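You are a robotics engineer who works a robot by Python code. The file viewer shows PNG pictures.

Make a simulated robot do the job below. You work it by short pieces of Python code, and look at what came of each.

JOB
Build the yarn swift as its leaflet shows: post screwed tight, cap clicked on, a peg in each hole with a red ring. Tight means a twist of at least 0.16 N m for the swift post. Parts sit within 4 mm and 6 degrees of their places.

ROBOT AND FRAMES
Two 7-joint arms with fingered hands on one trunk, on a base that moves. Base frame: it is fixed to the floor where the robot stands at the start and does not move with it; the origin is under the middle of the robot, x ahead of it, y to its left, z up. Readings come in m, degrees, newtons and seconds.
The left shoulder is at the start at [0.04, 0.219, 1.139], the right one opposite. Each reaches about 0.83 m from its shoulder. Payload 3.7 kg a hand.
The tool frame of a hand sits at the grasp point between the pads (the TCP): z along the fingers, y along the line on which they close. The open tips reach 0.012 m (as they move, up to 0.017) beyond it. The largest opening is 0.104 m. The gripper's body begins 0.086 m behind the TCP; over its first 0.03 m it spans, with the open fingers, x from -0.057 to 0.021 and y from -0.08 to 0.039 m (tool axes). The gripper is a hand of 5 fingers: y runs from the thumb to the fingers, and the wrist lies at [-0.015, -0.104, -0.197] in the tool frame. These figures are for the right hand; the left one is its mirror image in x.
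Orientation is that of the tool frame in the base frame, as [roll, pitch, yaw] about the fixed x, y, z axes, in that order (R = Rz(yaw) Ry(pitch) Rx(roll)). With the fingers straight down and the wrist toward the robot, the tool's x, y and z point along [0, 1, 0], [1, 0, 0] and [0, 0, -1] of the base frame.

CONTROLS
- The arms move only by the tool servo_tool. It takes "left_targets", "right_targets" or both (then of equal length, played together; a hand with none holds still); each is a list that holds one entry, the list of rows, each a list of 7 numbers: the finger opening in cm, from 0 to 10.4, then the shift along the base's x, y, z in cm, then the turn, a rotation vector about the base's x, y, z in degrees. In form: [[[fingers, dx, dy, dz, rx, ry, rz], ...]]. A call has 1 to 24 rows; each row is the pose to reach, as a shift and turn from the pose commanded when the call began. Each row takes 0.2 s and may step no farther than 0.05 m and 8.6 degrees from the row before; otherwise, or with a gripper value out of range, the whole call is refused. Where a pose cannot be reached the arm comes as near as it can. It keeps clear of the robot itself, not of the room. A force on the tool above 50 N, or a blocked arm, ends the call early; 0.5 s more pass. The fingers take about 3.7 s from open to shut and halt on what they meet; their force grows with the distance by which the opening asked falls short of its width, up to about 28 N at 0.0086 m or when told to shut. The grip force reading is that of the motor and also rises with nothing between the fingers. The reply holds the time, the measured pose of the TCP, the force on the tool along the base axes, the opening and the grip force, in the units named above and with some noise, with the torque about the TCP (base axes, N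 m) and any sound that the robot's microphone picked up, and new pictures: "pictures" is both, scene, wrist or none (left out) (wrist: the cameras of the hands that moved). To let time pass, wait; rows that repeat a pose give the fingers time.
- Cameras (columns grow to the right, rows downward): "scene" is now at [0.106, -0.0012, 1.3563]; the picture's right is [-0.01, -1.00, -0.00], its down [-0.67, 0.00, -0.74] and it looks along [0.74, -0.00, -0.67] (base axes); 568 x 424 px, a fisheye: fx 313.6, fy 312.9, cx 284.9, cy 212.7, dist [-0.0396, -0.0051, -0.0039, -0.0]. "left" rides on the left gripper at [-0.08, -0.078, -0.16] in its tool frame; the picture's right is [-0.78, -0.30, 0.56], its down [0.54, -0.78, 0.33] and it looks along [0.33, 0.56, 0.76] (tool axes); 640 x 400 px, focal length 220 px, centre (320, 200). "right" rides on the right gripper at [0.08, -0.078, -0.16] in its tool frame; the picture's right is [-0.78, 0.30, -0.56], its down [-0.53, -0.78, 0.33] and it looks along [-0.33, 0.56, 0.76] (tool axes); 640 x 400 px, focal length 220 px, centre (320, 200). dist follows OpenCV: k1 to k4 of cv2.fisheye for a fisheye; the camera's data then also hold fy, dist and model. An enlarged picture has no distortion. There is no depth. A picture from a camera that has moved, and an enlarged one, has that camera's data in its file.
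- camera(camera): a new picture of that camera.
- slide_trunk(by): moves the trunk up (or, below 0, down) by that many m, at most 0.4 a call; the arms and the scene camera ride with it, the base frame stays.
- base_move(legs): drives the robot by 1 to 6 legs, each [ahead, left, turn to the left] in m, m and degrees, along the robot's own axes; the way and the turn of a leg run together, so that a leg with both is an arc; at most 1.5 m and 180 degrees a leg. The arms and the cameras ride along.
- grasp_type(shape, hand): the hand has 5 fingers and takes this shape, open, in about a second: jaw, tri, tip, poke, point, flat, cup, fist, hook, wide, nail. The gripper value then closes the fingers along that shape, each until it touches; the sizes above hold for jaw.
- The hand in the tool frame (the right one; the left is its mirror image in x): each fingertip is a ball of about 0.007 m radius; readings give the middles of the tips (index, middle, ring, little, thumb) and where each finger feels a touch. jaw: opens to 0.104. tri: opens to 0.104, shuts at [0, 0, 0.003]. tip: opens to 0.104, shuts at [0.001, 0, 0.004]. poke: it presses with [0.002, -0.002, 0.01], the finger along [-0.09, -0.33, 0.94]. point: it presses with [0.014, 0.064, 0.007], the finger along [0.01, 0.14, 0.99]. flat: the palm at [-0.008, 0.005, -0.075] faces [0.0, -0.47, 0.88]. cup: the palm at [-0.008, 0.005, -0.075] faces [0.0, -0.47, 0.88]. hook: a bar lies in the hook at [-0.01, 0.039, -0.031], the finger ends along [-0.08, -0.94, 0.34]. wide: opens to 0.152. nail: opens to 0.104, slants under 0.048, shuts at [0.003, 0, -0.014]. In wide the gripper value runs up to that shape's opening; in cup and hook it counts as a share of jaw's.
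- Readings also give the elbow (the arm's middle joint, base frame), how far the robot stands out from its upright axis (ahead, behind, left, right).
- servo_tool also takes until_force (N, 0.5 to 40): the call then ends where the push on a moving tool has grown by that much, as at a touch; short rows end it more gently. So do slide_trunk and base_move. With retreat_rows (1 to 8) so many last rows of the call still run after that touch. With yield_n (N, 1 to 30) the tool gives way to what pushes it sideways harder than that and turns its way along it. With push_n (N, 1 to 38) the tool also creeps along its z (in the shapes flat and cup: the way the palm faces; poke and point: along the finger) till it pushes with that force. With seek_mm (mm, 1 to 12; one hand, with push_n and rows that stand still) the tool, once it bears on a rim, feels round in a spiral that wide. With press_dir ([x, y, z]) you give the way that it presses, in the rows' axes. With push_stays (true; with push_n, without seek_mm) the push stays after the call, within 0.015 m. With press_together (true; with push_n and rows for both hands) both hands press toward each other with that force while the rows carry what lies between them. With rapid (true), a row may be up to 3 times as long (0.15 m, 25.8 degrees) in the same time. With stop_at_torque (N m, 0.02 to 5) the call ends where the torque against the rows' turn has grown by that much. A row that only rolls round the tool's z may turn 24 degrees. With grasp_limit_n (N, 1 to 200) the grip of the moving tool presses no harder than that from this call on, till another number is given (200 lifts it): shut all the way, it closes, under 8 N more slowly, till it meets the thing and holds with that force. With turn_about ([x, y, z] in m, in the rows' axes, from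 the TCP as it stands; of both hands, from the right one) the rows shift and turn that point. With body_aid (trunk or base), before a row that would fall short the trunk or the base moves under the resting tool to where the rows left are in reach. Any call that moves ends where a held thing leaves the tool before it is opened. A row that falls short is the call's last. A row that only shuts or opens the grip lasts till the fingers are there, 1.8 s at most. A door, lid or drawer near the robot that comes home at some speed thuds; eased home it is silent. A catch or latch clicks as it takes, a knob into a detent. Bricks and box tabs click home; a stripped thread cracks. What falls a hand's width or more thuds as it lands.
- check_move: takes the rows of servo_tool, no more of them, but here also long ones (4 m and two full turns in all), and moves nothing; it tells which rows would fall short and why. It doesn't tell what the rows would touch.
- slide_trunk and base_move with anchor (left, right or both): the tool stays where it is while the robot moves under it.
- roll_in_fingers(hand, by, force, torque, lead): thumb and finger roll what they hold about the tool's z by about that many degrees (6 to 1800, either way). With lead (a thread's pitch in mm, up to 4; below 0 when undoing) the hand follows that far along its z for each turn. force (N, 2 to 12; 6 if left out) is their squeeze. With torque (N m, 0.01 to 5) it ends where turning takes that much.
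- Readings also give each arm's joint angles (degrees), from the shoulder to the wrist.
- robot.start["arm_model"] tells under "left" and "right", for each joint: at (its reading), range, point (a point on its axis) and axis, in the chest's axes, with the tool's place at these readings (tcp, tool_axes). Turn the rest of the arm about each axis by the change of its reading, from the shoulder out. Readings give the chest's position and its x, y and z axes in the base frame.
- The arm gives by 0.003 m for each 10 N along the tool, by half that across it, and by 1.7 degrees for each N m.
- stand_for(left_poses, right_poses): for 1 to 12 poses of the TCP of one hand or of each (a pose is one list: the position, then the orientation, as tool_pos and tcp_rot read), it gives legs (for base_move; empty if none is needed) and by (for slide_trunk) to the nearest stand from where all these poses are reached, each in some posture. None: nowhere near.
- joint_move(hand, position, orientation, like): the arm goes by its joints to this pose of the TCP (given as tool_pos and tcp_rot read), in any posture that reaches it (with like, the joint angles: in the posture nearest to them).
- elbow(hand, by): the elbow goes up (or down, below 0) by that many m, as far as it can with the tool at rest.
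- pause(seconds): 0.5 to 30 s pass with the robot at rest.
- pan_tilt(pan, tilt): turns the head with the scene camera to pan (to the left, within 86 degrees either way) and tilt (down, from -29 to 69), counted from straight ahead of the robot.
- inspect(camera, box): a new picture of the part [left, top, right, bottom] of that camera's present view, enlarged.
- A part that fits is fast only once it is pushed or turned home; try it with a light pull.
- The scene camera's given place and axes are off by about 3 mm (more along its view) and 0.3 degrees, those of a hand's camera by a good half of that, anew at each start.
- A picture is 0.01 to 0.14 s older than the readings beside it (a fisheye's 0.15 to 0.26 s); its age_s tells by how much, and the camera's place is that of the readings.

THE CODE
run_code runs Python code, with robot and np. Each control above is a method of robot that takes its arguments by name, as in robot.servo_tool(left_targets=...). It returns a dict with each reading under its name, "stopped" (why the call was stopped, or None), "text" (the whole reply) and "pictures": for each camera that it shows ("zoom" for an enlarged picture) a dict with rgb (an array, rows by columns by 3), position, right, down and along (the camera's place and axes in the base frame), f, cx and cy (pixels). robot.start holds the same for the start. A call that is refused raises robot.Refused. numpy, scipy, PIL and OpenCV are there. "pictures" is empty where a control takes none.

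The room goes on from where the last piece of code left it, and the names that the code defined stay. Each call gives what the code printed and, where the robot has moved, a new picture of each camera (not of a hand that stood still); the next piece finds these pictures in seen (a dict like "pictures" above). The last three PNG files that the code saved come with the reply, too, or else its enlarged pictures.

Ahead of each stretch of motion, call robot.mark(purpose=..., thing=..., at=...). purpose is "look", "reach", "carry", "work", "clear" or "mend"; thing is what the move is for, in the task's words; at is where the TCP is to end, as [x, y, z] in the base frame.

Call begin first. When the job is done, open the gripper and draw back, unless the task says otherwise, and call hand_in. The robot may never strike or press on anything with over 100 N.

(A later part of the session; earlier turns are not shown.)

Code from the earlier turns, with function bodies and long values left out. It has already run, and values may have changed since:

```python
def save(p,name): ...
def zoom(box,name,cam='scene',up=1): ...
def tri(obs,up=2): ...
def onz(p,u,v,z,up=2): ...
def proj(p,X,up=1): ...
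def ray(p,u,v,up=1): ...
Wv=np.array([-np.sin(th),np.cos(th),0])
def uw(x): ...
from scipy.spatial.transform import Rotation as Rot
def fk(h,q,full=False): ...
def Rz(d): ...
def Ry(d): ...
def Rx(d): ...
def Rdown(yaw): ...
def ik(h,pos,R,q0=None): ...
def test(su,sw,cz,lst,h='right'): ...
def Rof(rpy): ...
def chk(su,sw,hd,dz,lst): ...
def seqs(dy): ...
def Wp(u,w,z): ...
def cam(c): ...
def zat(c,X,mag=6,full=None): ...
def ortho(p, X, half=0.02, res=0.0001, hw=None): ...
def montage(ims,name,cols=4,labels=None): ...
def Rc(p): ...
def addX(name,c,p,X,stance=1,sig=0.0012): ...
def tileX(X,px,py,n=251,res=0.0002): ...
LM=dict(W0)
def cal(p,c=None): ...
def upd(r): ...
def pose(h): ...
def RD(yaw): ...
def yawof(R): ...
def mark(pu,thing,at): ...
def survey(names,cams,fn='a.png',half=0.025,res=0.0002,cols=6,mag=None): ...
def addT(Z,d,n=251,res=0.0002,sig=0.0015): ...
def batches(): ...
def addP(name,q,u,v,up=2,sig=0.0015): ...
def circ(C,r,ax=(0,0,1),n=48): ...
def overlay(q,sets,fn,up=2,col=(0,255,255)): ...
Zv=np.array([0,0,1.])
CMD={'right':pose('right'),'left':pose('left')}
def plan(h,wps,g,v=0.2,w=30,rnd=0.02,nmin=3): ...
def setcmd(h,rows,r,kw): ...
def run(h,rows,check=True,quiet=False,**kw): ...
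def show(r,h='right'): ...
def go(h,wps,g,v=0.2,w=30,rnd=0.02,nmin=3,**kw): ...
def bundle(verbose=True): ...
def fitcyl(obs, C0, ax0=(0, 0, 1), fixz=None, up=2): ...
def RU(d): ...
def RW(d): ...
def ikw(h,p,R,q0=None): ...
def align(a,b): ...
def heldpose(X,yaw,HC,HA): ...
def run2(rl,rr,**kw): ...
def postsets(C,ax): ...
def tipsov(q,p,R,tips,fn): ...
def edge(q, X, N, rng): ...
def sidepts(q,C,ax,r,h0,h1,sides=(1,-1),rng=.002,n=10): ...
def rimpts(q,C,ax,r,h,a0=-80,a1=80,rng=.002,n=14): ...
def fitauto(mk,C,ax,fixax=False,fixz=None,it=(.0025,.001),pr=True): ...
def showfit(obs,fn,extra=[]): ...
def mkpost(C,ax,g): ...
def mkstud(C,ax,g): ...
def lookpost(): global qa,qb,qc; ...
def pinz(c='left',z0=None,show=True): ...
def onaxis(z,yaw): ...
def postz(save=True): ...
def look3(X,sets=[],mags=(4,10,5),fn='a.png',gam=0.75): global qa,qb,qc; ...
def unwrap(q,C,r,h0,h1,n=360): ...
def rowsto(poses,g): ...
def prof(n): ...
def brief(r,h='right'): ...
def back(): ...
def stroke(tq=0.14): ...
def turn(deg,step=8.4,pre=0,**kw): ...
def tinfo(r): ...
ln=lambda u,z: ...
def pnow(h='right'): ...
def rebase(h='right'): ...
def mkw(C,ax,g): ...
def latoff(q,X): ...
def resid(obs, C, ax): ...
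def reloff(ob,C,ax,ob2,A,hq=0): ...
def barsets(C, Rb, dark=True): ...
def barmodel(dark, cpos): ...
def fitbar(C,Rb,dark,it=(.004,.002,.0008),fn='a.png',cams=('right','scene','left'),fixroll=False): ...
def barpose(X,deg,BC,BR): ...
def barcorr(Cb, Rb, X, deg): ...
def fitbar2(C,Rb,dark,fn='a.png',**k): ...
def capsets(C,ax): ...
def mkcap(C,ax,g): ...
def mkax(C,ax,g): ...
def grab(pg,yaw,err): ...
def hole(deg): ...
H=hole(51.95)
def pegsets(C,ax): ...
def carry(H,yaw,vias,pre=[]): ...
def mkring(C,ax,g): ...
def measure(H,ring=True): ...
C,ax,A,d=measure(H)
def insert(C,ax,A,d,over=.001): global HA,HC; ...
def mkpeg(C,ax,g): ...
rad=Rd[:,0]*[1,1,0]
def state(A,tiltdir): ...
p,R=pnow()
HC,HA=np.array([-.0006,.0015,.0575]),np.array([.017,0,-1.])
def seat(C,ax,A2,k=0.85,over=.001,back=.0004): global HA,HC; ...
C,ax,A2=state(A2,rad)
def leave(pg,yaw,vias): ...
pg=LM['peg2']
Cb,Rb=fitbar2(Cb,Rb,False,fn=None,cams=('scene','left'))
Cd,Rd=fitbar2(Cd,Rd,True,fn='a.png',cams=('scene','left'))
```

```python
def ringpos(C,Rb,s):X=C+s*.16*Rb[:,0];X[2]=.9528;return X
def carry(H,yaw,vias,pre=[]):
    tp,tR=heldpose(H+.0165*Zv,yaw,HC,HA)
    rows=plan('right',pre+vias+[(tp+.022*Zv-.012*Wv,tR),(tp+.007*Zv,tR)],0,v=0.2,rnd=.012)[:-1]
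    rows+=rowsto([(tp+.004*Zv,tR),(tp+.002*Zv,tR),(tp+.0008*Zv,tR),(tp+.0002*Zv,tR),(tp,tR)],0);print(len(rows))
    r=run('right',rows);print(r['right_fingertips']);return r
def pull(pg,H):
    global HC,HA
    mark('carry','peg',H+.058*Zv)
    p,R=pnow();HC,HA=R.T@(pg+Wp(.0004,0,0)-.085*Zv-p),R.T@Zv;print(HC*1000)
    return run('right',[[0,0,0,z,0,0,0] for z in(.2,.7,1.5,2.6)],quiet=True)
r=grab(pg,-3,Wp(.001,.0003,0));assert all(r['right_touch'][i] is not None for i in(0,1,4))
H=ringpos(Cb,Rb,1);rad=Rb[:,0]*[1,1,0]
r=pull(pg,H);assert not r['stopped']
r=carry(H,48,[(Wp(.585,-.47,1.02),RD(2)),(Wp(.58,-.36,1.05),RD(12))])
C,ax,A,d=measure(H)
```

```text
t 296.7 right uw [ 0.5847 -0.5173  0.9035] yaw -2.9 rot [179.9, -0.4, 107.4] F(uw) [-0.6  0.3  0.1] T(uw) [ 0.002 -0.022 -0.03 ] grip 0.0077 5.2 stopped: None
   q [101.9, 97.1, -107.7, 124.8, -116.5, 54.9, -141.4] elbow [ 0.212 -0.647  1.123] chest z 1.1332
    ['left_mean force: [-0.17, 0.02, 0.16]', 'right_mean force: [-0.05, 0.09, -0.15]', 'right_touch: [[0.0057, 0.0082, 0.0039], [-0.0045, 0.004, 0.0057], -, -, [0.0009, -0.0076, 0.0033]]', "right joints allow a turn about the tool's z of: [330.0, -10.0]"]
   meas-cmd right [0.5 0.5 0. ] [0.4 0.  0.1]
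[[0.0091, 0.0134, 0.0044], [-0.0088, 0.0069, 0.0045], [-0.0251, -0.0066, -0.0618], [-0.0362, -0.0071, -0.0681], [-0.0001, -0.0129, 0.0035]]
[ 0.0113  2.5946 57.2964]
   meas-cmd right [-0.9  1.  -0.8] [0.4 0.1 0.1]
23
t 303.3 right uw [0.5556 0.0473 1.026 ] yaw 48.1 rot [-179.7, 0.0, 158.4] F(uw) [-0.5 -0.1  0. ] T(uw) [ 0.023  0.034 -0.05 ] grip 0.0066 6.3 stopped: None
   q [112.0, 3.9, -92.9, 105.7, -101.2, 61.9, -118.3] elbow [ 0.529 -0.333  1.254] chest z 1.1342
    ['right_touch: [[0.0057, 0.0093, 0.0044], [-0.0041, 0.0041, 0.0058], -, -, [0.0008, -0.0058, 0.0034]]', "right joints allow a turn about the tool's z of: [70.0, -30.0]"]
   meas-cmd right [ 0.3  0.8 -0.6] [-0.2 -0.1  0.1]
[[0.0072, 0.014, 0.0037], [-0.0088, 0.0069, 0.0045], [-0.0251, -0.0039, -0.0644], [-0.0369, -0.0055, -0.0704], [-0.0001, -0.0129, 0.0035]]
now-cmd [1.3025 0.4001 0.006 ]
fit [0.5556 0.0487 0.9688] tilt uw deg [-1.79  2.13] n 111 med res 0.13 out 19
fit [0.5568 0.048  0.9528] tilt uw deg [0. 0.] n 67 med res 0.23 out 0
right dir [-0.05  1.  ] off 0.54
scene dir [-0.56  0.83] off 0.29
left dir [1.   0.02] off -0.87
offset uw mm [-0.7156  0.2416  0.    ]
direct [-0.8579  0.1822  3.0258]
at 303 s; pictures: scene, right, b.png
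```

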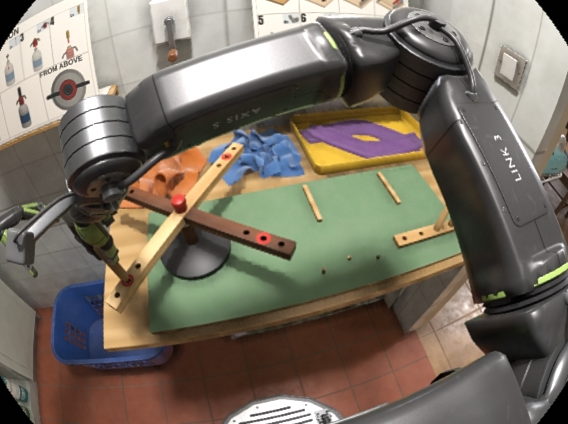

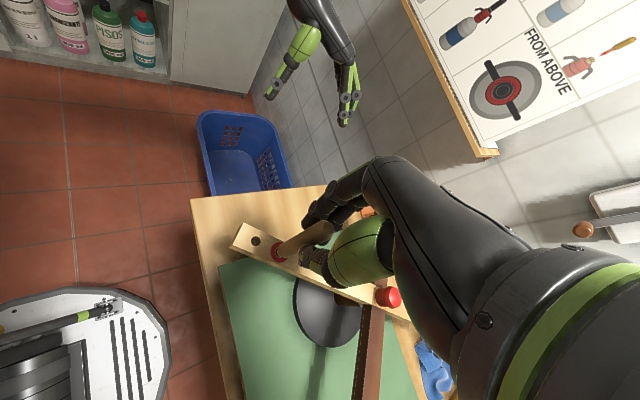

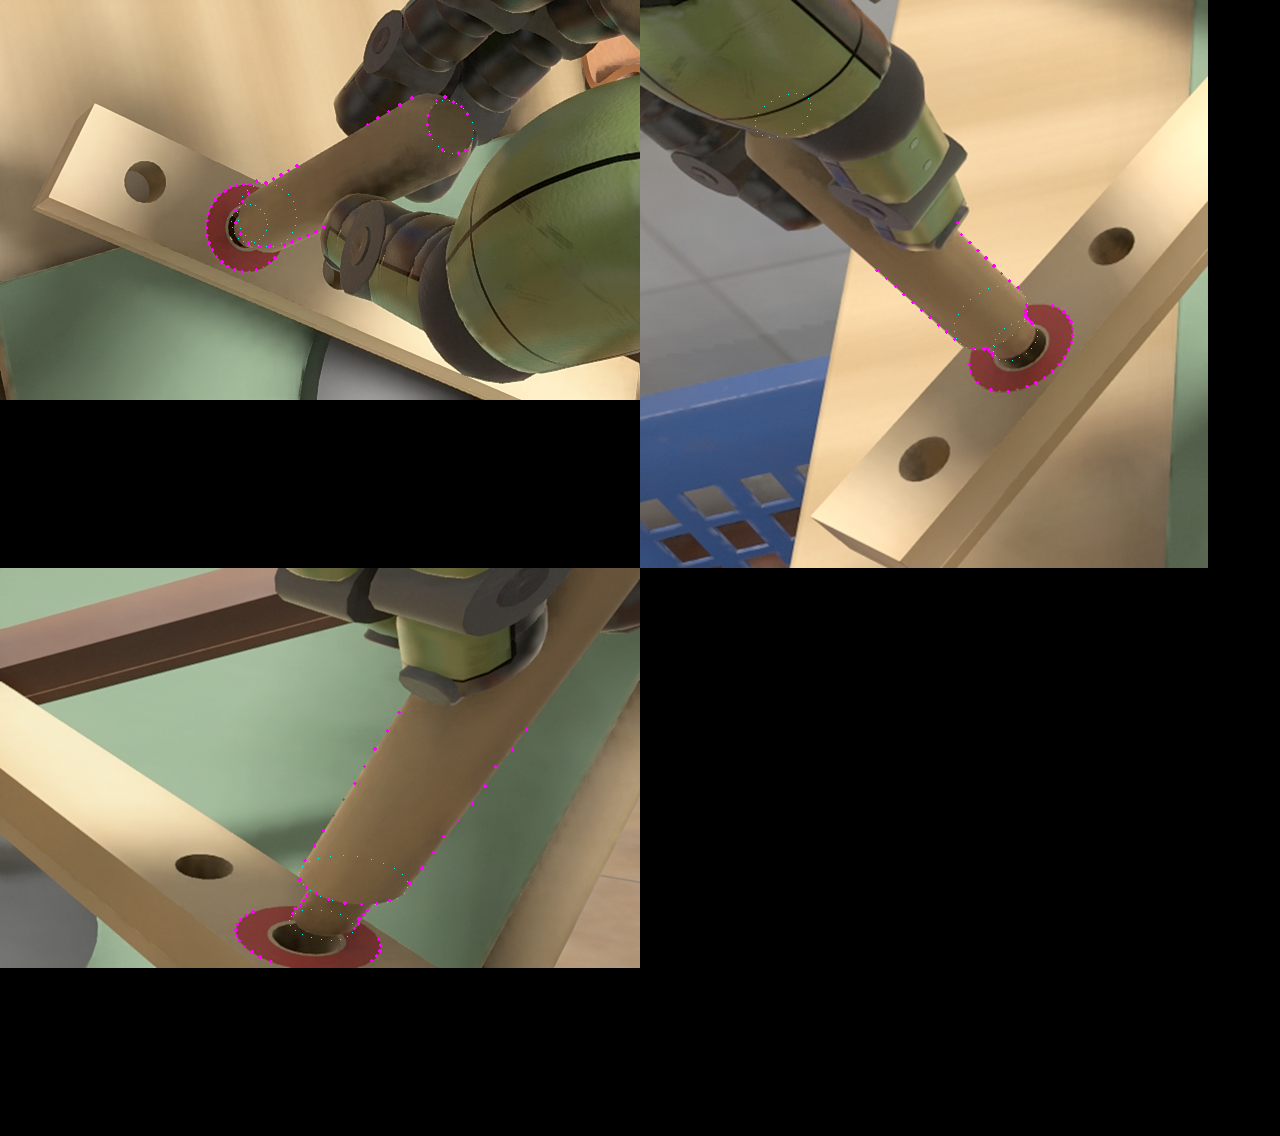

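```python
mark('carry','peg',CMD['right'][0]-.016*Zv)
r=insert(C,ax,A,d,over=-.008)
C,ax,A2=state(A,rad)
```

```text
t 305.5 right uw [0.5575 0.0436 1.0188] yaw 48.0 rot [179.9, -3.0, 158.3] F(uw) [ 0.5  0.3 -0.5] T(uw) [ 0.045  0.036 -0.03 ] grip 0.0067 6.4 stopped: None
   q [109.9, 5.9, -93.2, 106.3, -101.6, 59.9, -118.5] elbow [ 0.53  -0.345  1.243] chest z 1.1342
    ['right_touch: [[0.0065, 0.009, 0.0039], [-0.0043, 0.0043, 0.0049], -, -, [0.001, -0.006, 0.003]]', "right joints allow a turn about the tool's z of: [80.0, -30.0]"]
   meas-cmd right [-0.8 -0.   0.3] [-0.1  0.1 -0. ]
[-1.7944 -0.5689  8.8262]
fit [0.5563 0.047  0.9614] tilt uw deg [-0.1  0.5] n 110 med res 0.15 out 9
ring [0.5562 0.0486 0.9499] 66 tip-hole (radial,tangential,z) [-1.12  1.28 -0.98] in tool [ 0.7  1.5 58. ] [ 0.057  0.002 -0.998]
at 306 s; pictures: scene, right, a.png
```

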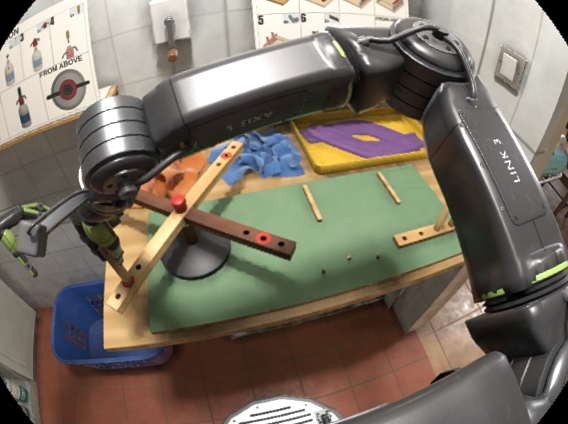

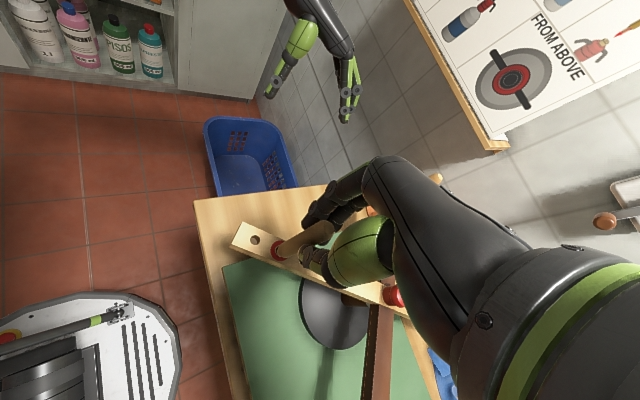

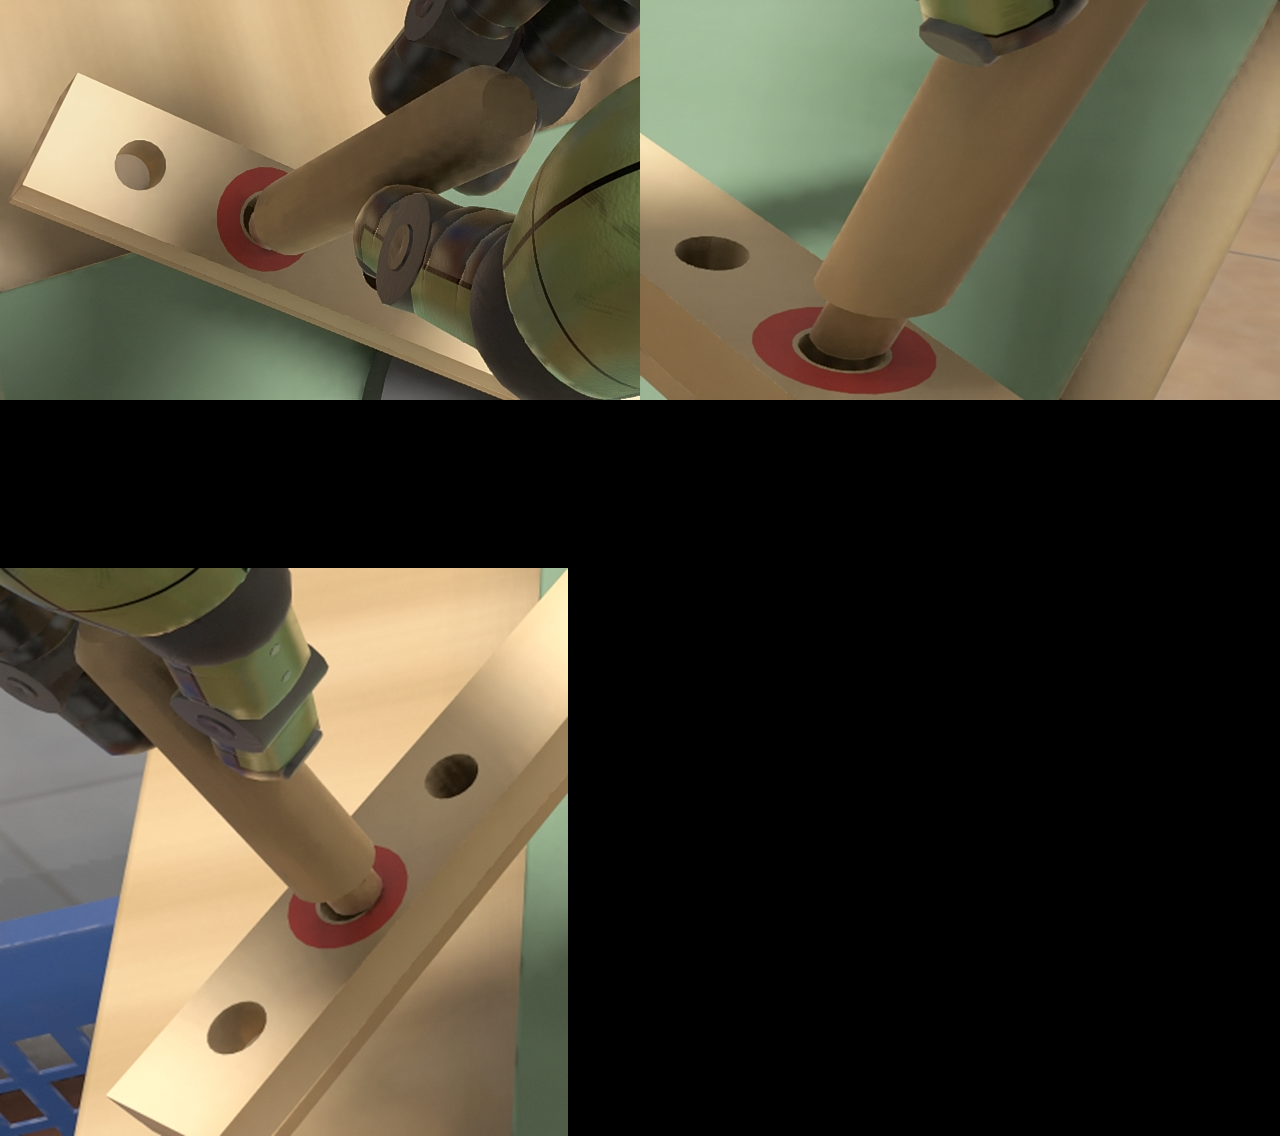

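```python
C,ax,A2=state(A,rad)
print(uw(pnow()[0]-CMD['right'][0])*1000)
C,ax,A2=state(A,rad)
print(uw(pnow()[0]-CMD['right'][0])*1000)
```

```text
fit [0.5563 0.047  0.9614] tilt uw deg [-0.12  0.5 ] n 109 med res 0.16 out 9
ring [0.5562 0.0486 0.9499] 65 tip-hole (radial,tangential,z) [-1.11  1.26 -0.99] in tool [ 0.7  1.5 58. ] [ 0.057  0.001 -0.998]
[-0.1385  0.032   0.7893]
fit [0.5563 0.047  0.9614] tilt uw deg [-0.05  0.52] n 108 med res 0.15 out 8
ring [0.5562 0.0486 0.9499] 65 tip-hole (radial,tangential,z) [-1.1   1.27 -0.98] in tool [ 0.7  1.5 58. ] [ 0.056  0.002 -0.998]
[-0.1385  0.032   0.7893]
at 306 s; pictures: a.png
```

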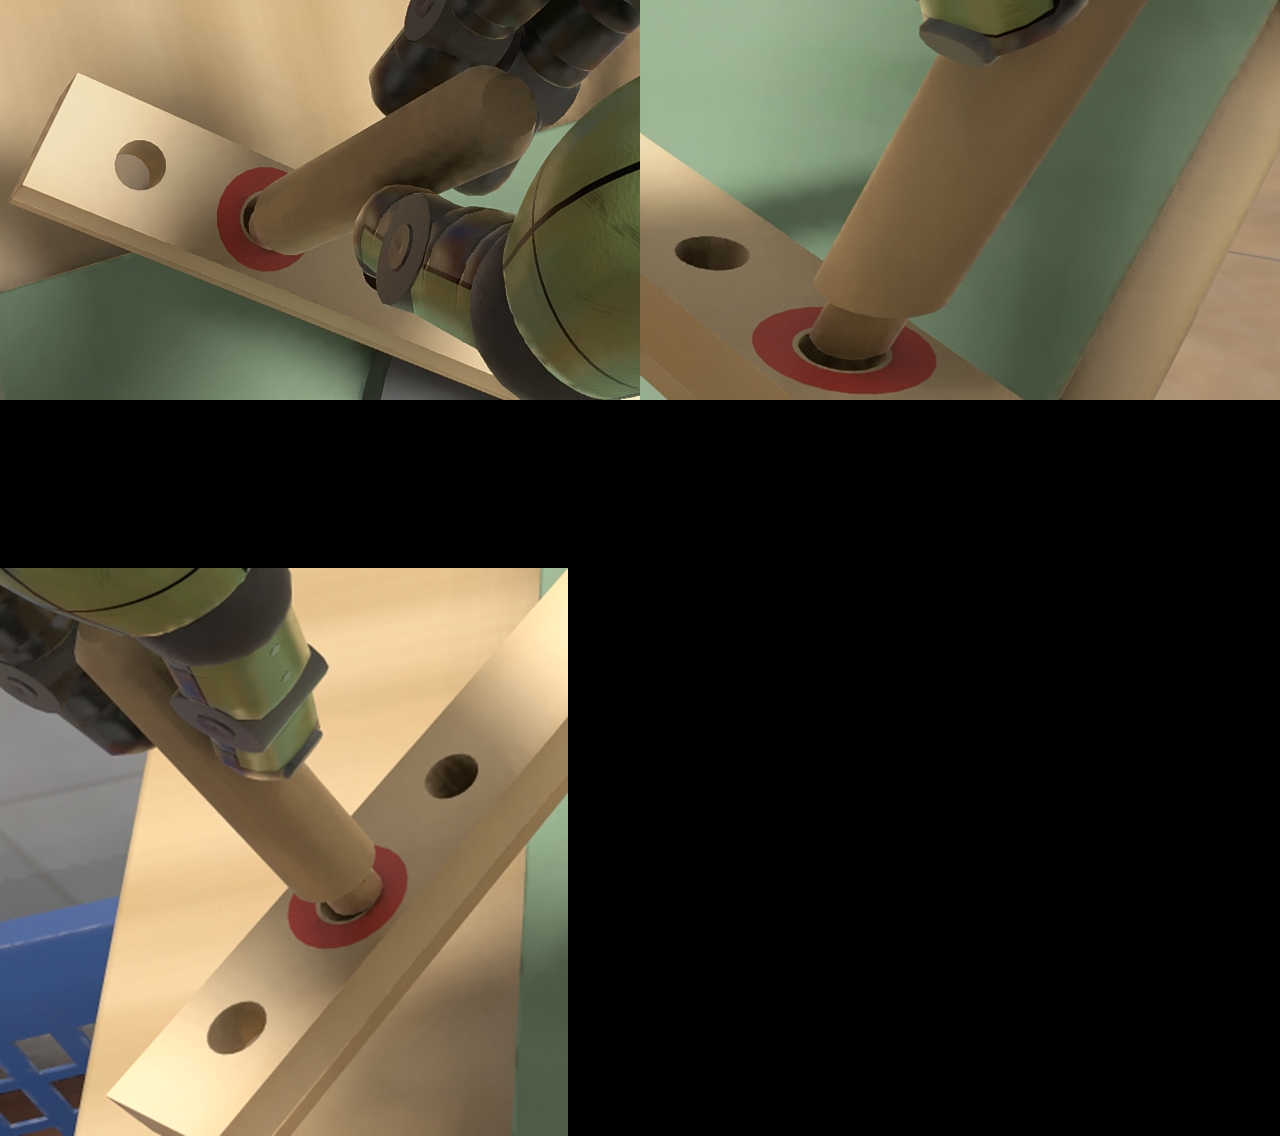

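```python
p,R=CMD['right'];e=(C-.0125*ax-A2)*[1,1,0]
t=p-1.3*e+.0008*Zv
mark('work','peg',t)
r=run('right',rowsto([(p-.6*e+.0012*Zv,R),(p-1.2*e+.0012*Zv,R),(t,R)],0))
C,ax,A2=state(A,rad)
```

```text
t 306.3 right uw [0.5588 0.0452 1.0209] yaw 48.0 rot [179.9, -3.0, 158.3] F(uw) [-0.3 -0.4 -0.4] T(uw) [-0.02  -0.025 -0.01 ] grip 0.0083 6.8 stopped: None
   q [110.0, 5.5, -93.1, 105.9, -101.4, 60.0, -118.7] elbow [ 0.532 -0.345  1.245] chest z 1.1342
    ['right_touch: [[0.0057, 0.0076, 0.004], [-0.0045, 0.0041, 0.0039], -, -, [0.0017, -0.0068, 0.0033]]', "right joints allow a turn about the tool's z of: [80.0, -30.0]"]
   meas-cmd right [ 0.6 -0.6  1.6] [-0.1  0.1 -0. ]
fit [0.5568 0.0479 0.9626] tilt uw deg [-0.67  1.25] n 111 med res 0.19 out 10
ring [0.5566 0.0489 0.9511] 72 tip-hole (radial,tangential,z) [-1.06  0.72 -1.  ] in tool [ 0.7  0.3 56.7] [ 0.07   0.002 -0.998]
at 306 s; pictures: scene, a.png
```

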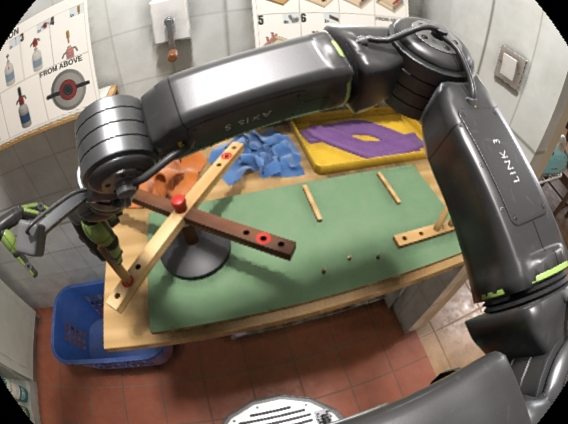

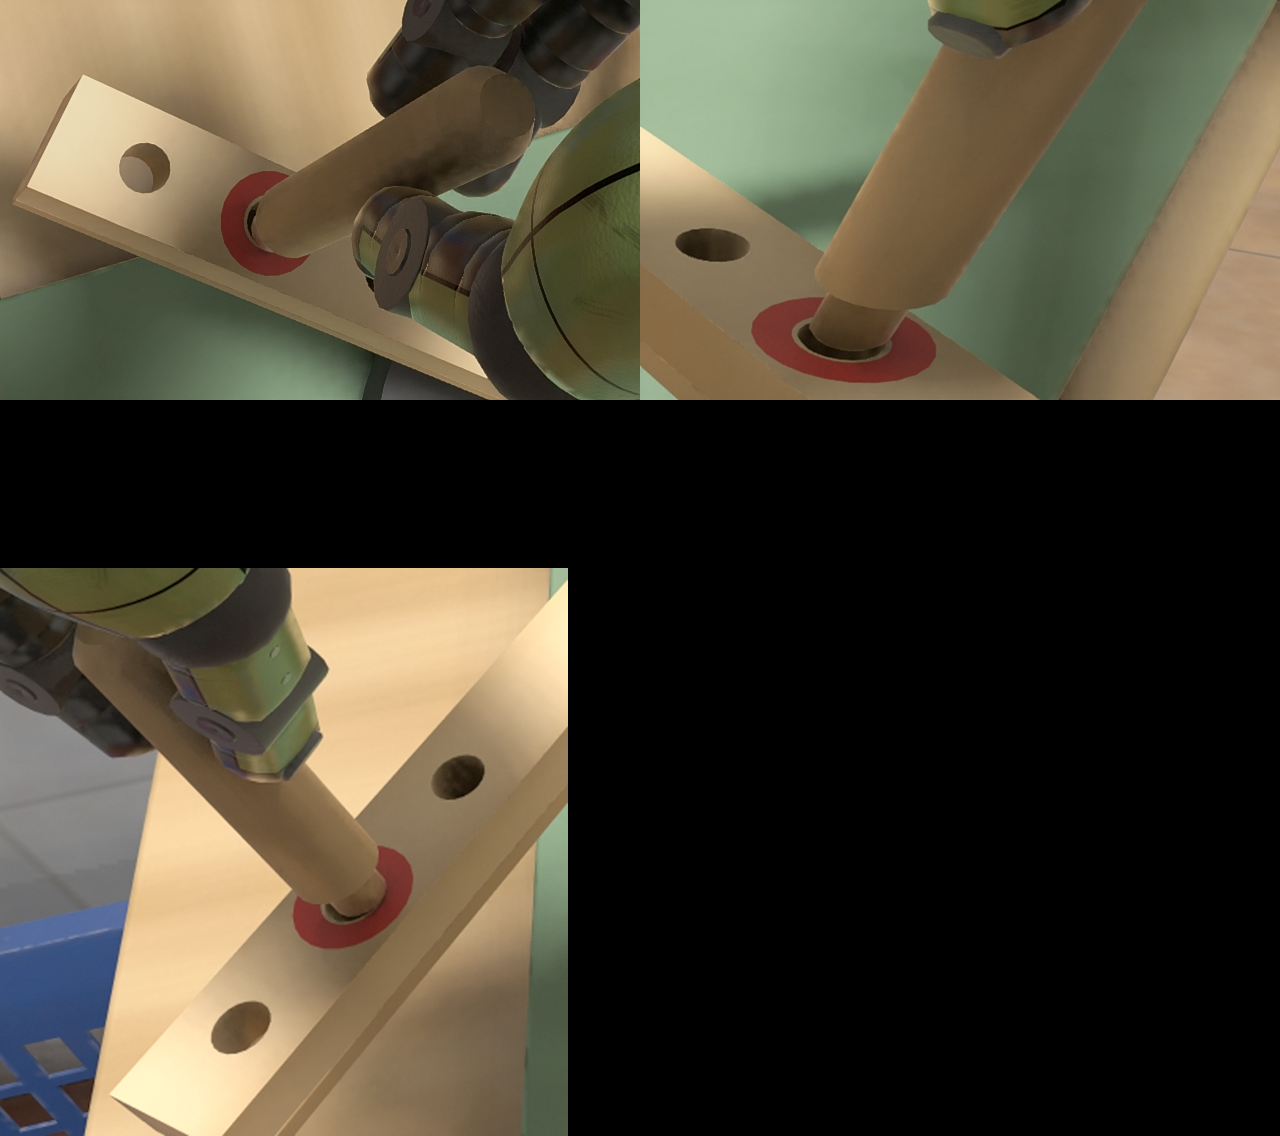

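```python
C,ax,A2=state(A,rad)
p,R=CMD['right'];e=(C-.0125*ax-A2)*[1,1,0]
t=p-1.5*e
mark('work','peg',t)
r=run('right',rowsto([(p-.7*e,R),(p-1.3*e,R),(t,R)],0))
C,ax,A2=state(A,rad)
```

```text
fit [0.5568 0.0479 0.9624] tilt uw deg [-0.66  1.23] n 111 med res 0.18 out 15
ring [0.5566 0.0489 0.9511] 72 tip-hole (radial,tangential,z) [-1.05  0.7  -1.16] in tool [ 0.7  0.3 56.8] [ 0.07   0.002 -0.998]
t 307.1 right uw [0.5576 0.0474 1.0188] yaw 48.0 rot [179.9, -3.0, 158.3] F(uw) [ 0.1 -0.3 -0.2] T(uw) [ 0.028 -0.01   0.01 ] grip 0.0084 6.2 stopped: None
   q [110.0, 5.2, -93.1, 105.8, -101.5, 60.0, -118.4] elbow [ 0.531 -0.344  1.242] chest z 1.1342
    ['right_touch: [[0.0067, 0.0078, 0.0044], [-0.0046, 0.0033, 0.0042], -, -, [0.0012, -0.0075, 0.0029]]', "right joints allow a turn about the tool's z of: [80.0, -30.0]"]
   meas-cmd right [ 0.  -0.2 -0.5] [-0.1  0.1 -0. ]
fit [0.5562 0.0498 0.9615] tilt uw deg [-0.92  1.2 ] n 108 med res 0.13 out 13
ring [0.5568 0.0492 0.9517] 71 tip-hole (radial,tangential,z) [ 0.56 -0.01 -2.65] in tool [-0.2  1.2 57.9] [ 0.075 -0.    -0.997]
at 307 s; pictures: scene, a.png
```

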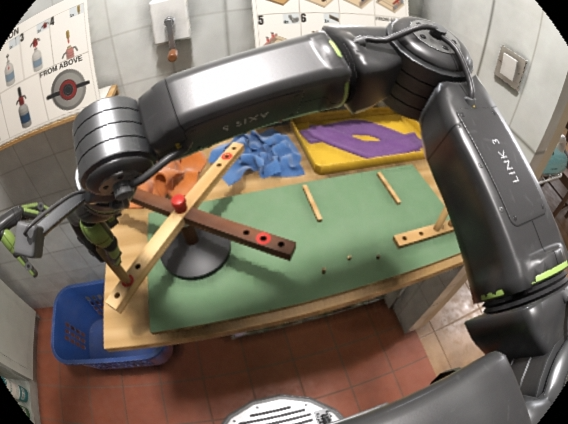

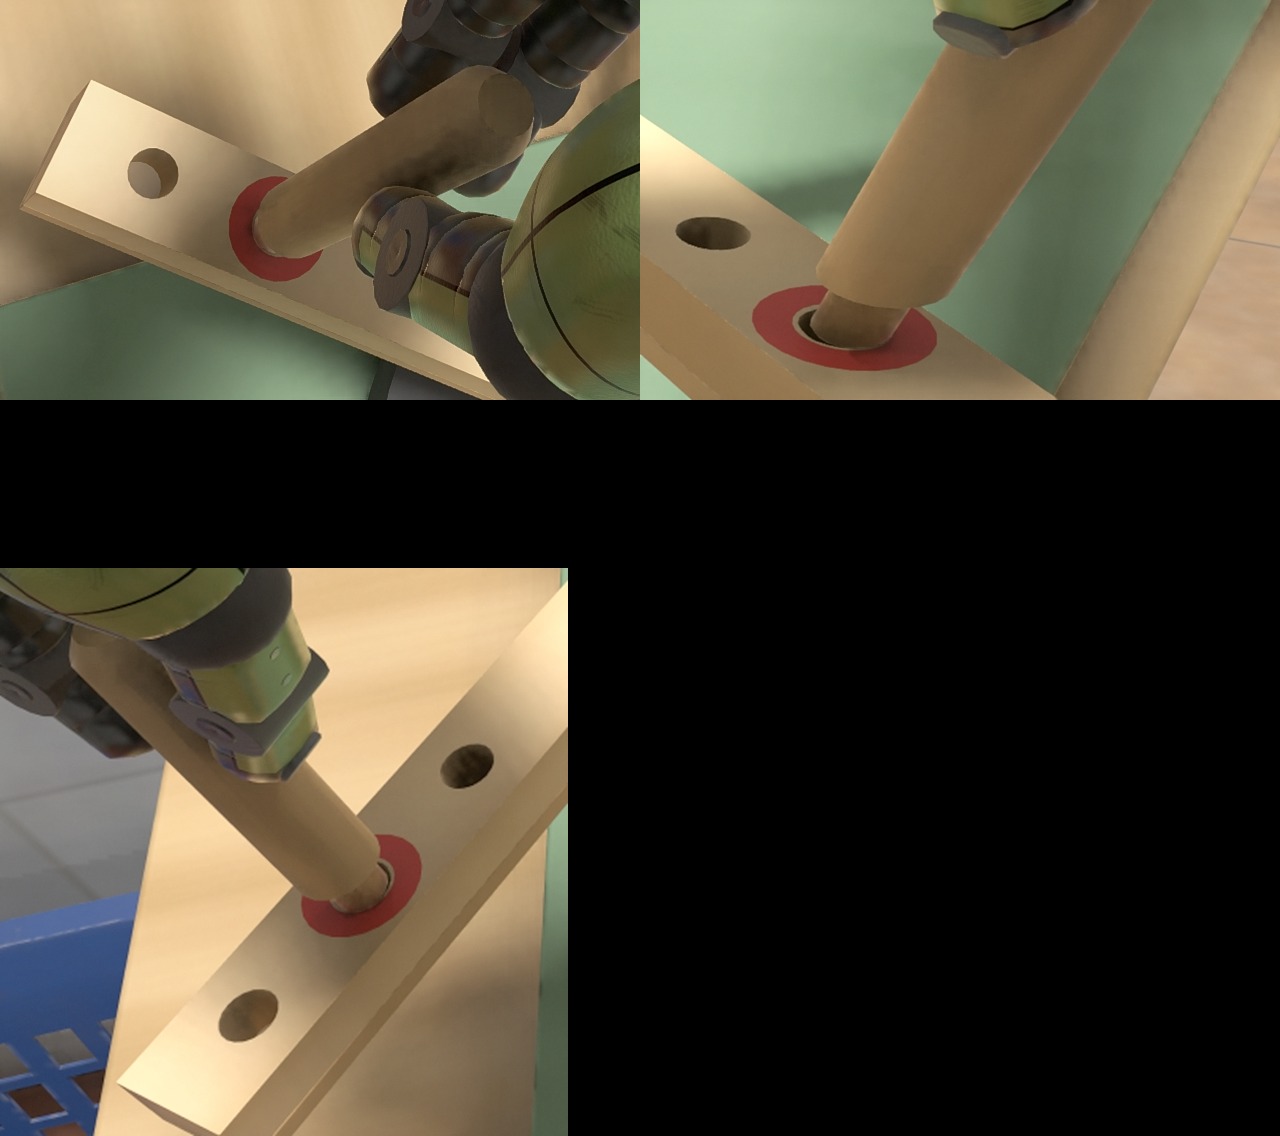

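```python
mark('work','peg',CMD['right'][0]-.01*Zv)
r=seat(C,ax,A2)
C,ax,A3=state(A,rad)
```

```text
t 309.1 right uw [0.5604 0.0459 1.0082] yaw 48.0 rot [179.8, -4.2, 158.3] F(uw) [ 0.3  0.8 -0.3] T(uw) [-0.002  0.022 -0.04 ] grip 0.0084 6.4 stopped: None
   q [108.4, 5.9, -94.0, 106.4, -103.4, 58.5, -117.6] elbow [ 0.532 -0.344  1.233] chest z 1.1342
    ['right_touch: [[0.0064, 0.0081, 0.0038], [-0.0038, 0.0029, 0.005], -, -, [0.0011, -0.0072, 0.0031]]', "right joints allow a turn about the tool's z of: [100.0, -30.0]"]
   meas-cmd right [ 1.7 -0.3 -0.2] [-0.2  0.1 -0. ]
fit [0.5571 0.0504 0.9498] tilt uw deg [0.72 0.59] n 100 med res 0.1 out 11
ring [0.5573 0.0501 0.9518] 72 tip-hole (radial,tangential,z) [  0.38   0.09 -14.52] in tool [ 0.1  0.1 59.1] [ 0.067  0.018 -0.998]
at 309 s; pictures: scene, right, a.png
```

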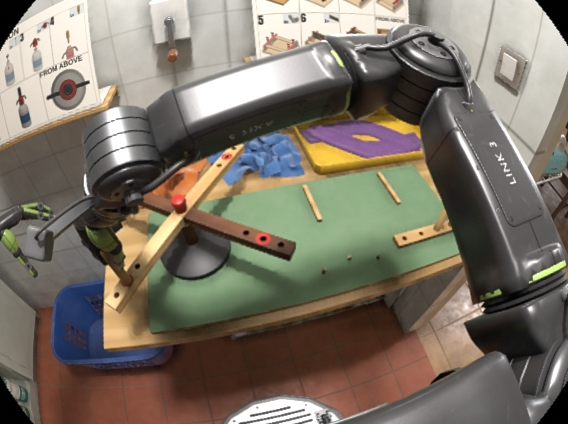

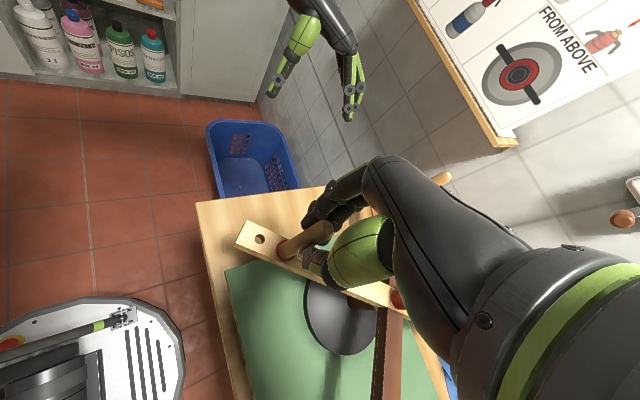

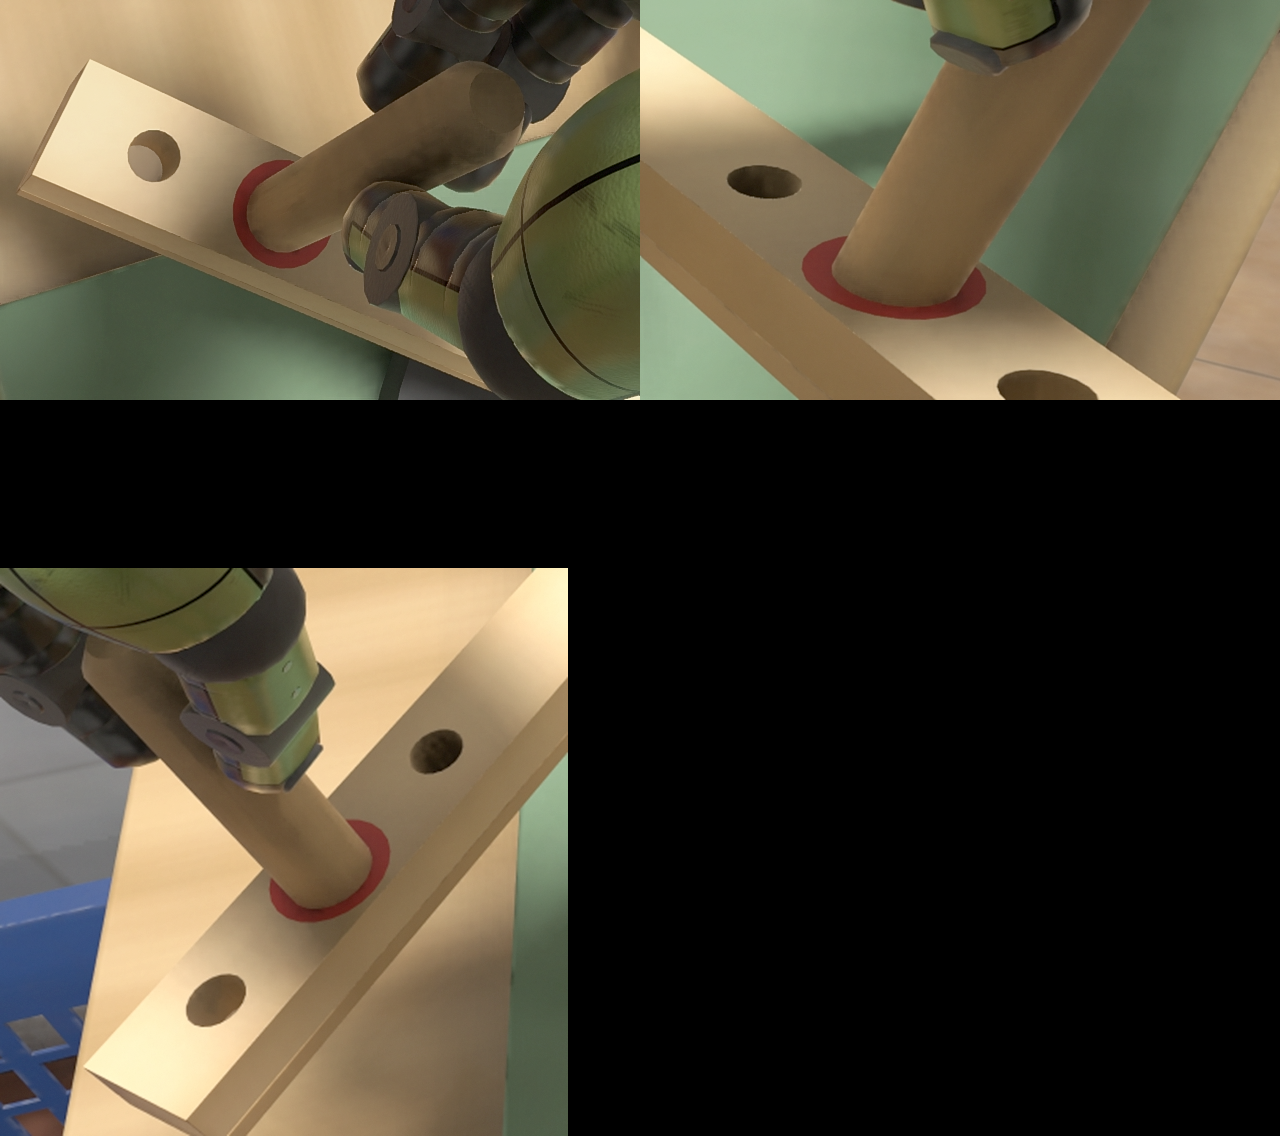

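```python
pg=LM['peg3']
r=leave(pg,-6,[(Wp(.57,-.08,1.075),RD(36)),(Wp(.585,-.36,1.04),RD(6))])
o=fitbar2(Cb,Rb,False,fn='c.png',cams=('scene','left'));print(o)
look3(pg-.02*Zv,pegsets(pg-.085*Zv,Zv),mags=(3,9,6),fn='a.png')
```

```text
meas-cmd right [ 1.6 -0.3 -0.1] [-0.2  0.1 -0. ]
t 315.8 right uw [ 0.5876 -0.5609  0.9499] yaw -6.0 rot [-180.0, -0.3, 104.3] F(uw) [0.1 0.7 0. ] T(uw) [-0.031  0.033 -0.02 ] grip 0.0301 0.1 stopped: None
   q [111.8, 99.6, -106.7, 119.1, -107.6, 62.8, -150.9] elbow [ 0.201 -0.645  1.121] chest z 1.1341
    ["right joints allow a turn about the tool's z of: [330.0, -10.0]"]
   meas-cmd right [1.1 1.5 1.3] [0.3 0.1 0. ]
bar [ 0.6824 -0.0493  0.9521] dir 141.33 pitch -0.22 roll 0.02 n 439 med 0.11
  in tool [520.4  41.   -1.7] len [ 0.539 -0.842  0.008] up [ 0.006 -0.006 -1.   ]
bar [ 0.6824 -0.0494  0.9521] dir 141.31 pitch -0.22 roll -0.12 n 429 med 0.07
  in tool [520.4  41.   -1.8] len [ 0.54  -0.842  0.008] up [ 0.003 -0.007 -1.   ]
(array([0.6572, 0.1905, 0.9521]), array([[-0.9489, -0.3155, -0.0043],
       [ 0.3155, -0.9489, -0.0007],
       [-0.0039, -0.002 ,  1.    ]]))
at 316 s; pictures: scene, right, c.png, a.png
```

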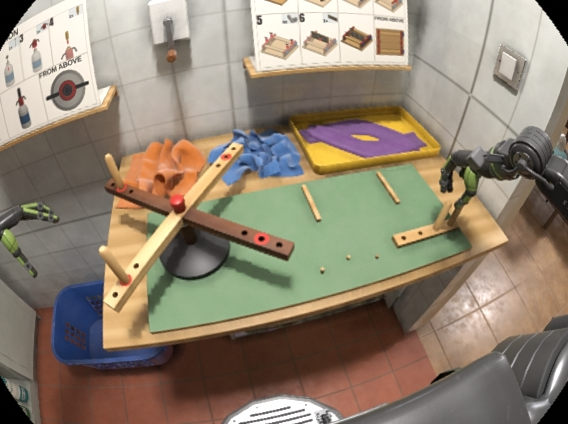

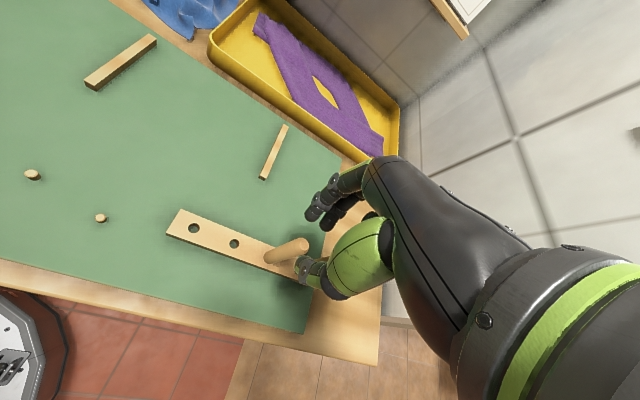

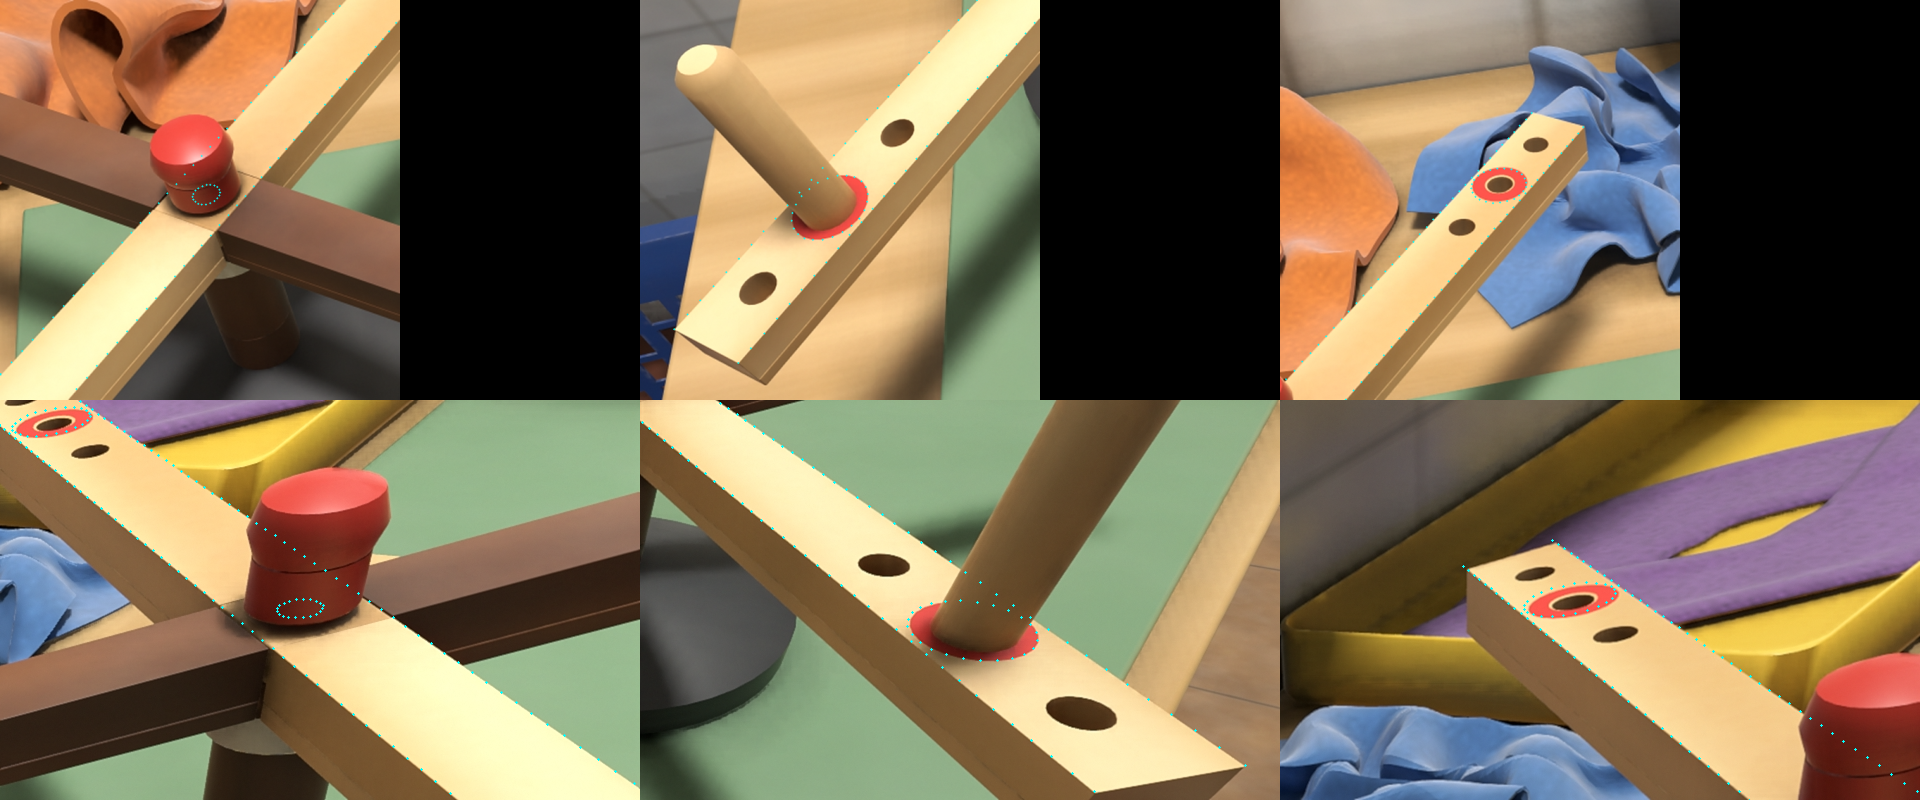

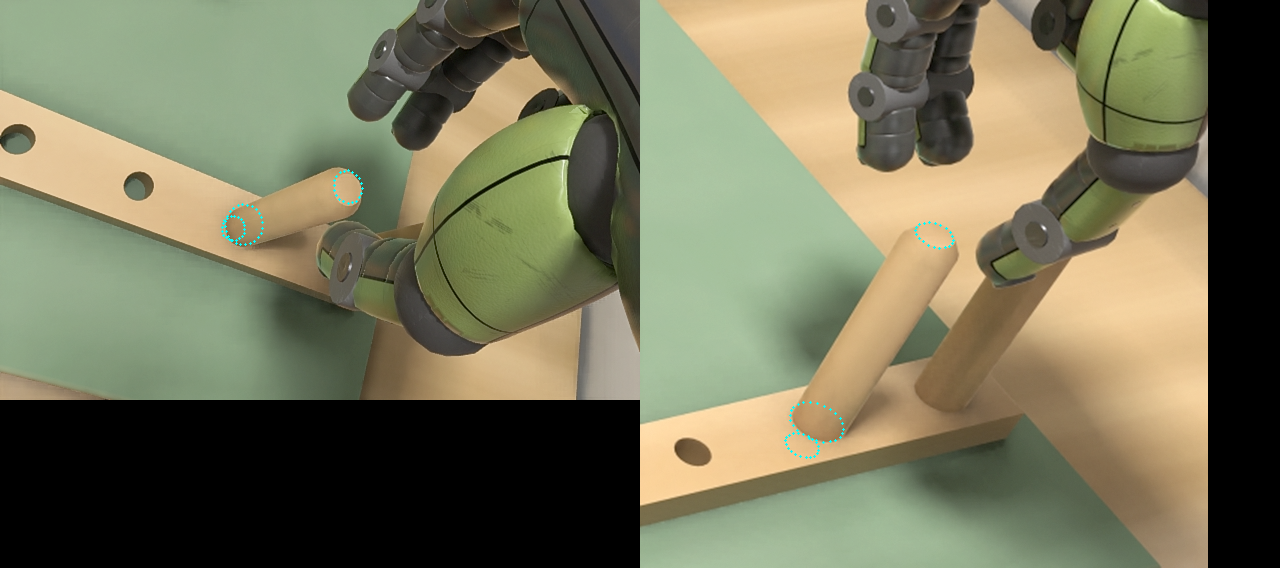

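```python
Cb,Rb=o
r=grab(pg,-6,Wp(.001,.0005,0))
H=ringpos(Cb,Rb,-1);rad=-Rb[:,0]*[1,1,0];print(uw(H))
look3(pg-.02*Zv,pegsets(pg-.085*Zv,Zv),mags=(3,9,6),fn='a.png')
```

```text
t 319.4 right uw [ 0.5835 -0.5622  0.9032] yaw -6.0 rot [-180.0, -0.3, 104.3] F(uw) [-0.9 -0.7  0.3] T(uw) [ 0.025 -0.02  -0.02 ] grip 0.0092 4.8 stopped: None
   q [106.6, 100.1, -111.2, 119.3, -113.2, 54.4, -148.0] elbow [ 0.196 -0.646  1.118] chest z 1.1341
    ['left_mean force: [0.02, 0.07, -0.16]', 'right_mean force: [0.02, 0.12, -0.05]', 'right_touch: [[0.0037, 0.005, 0.0042], [-0.0061, 0.0068, 0.004], -, -, [-0.0005, -0.0081, 0.0025]]', "right joints allow a turn about the tool's z of: [330.0, -10.0]"]
   meas-cmd right [-0.5  0.6 -0.3] [ 0.3  0.1 -0. ]
[[0.0081, 0.0074, 0.0043], [-0.0083, 0.0108, 0.0036], [-0.025, -0.007, -0.0615], [-0.0356, -0.0069, -0.0672], [0.0007, -0.014, 0.0035]]
[ 0.8073 -0.1494  0.9528]
at 319 s; pictures: scene, right, a.png
```

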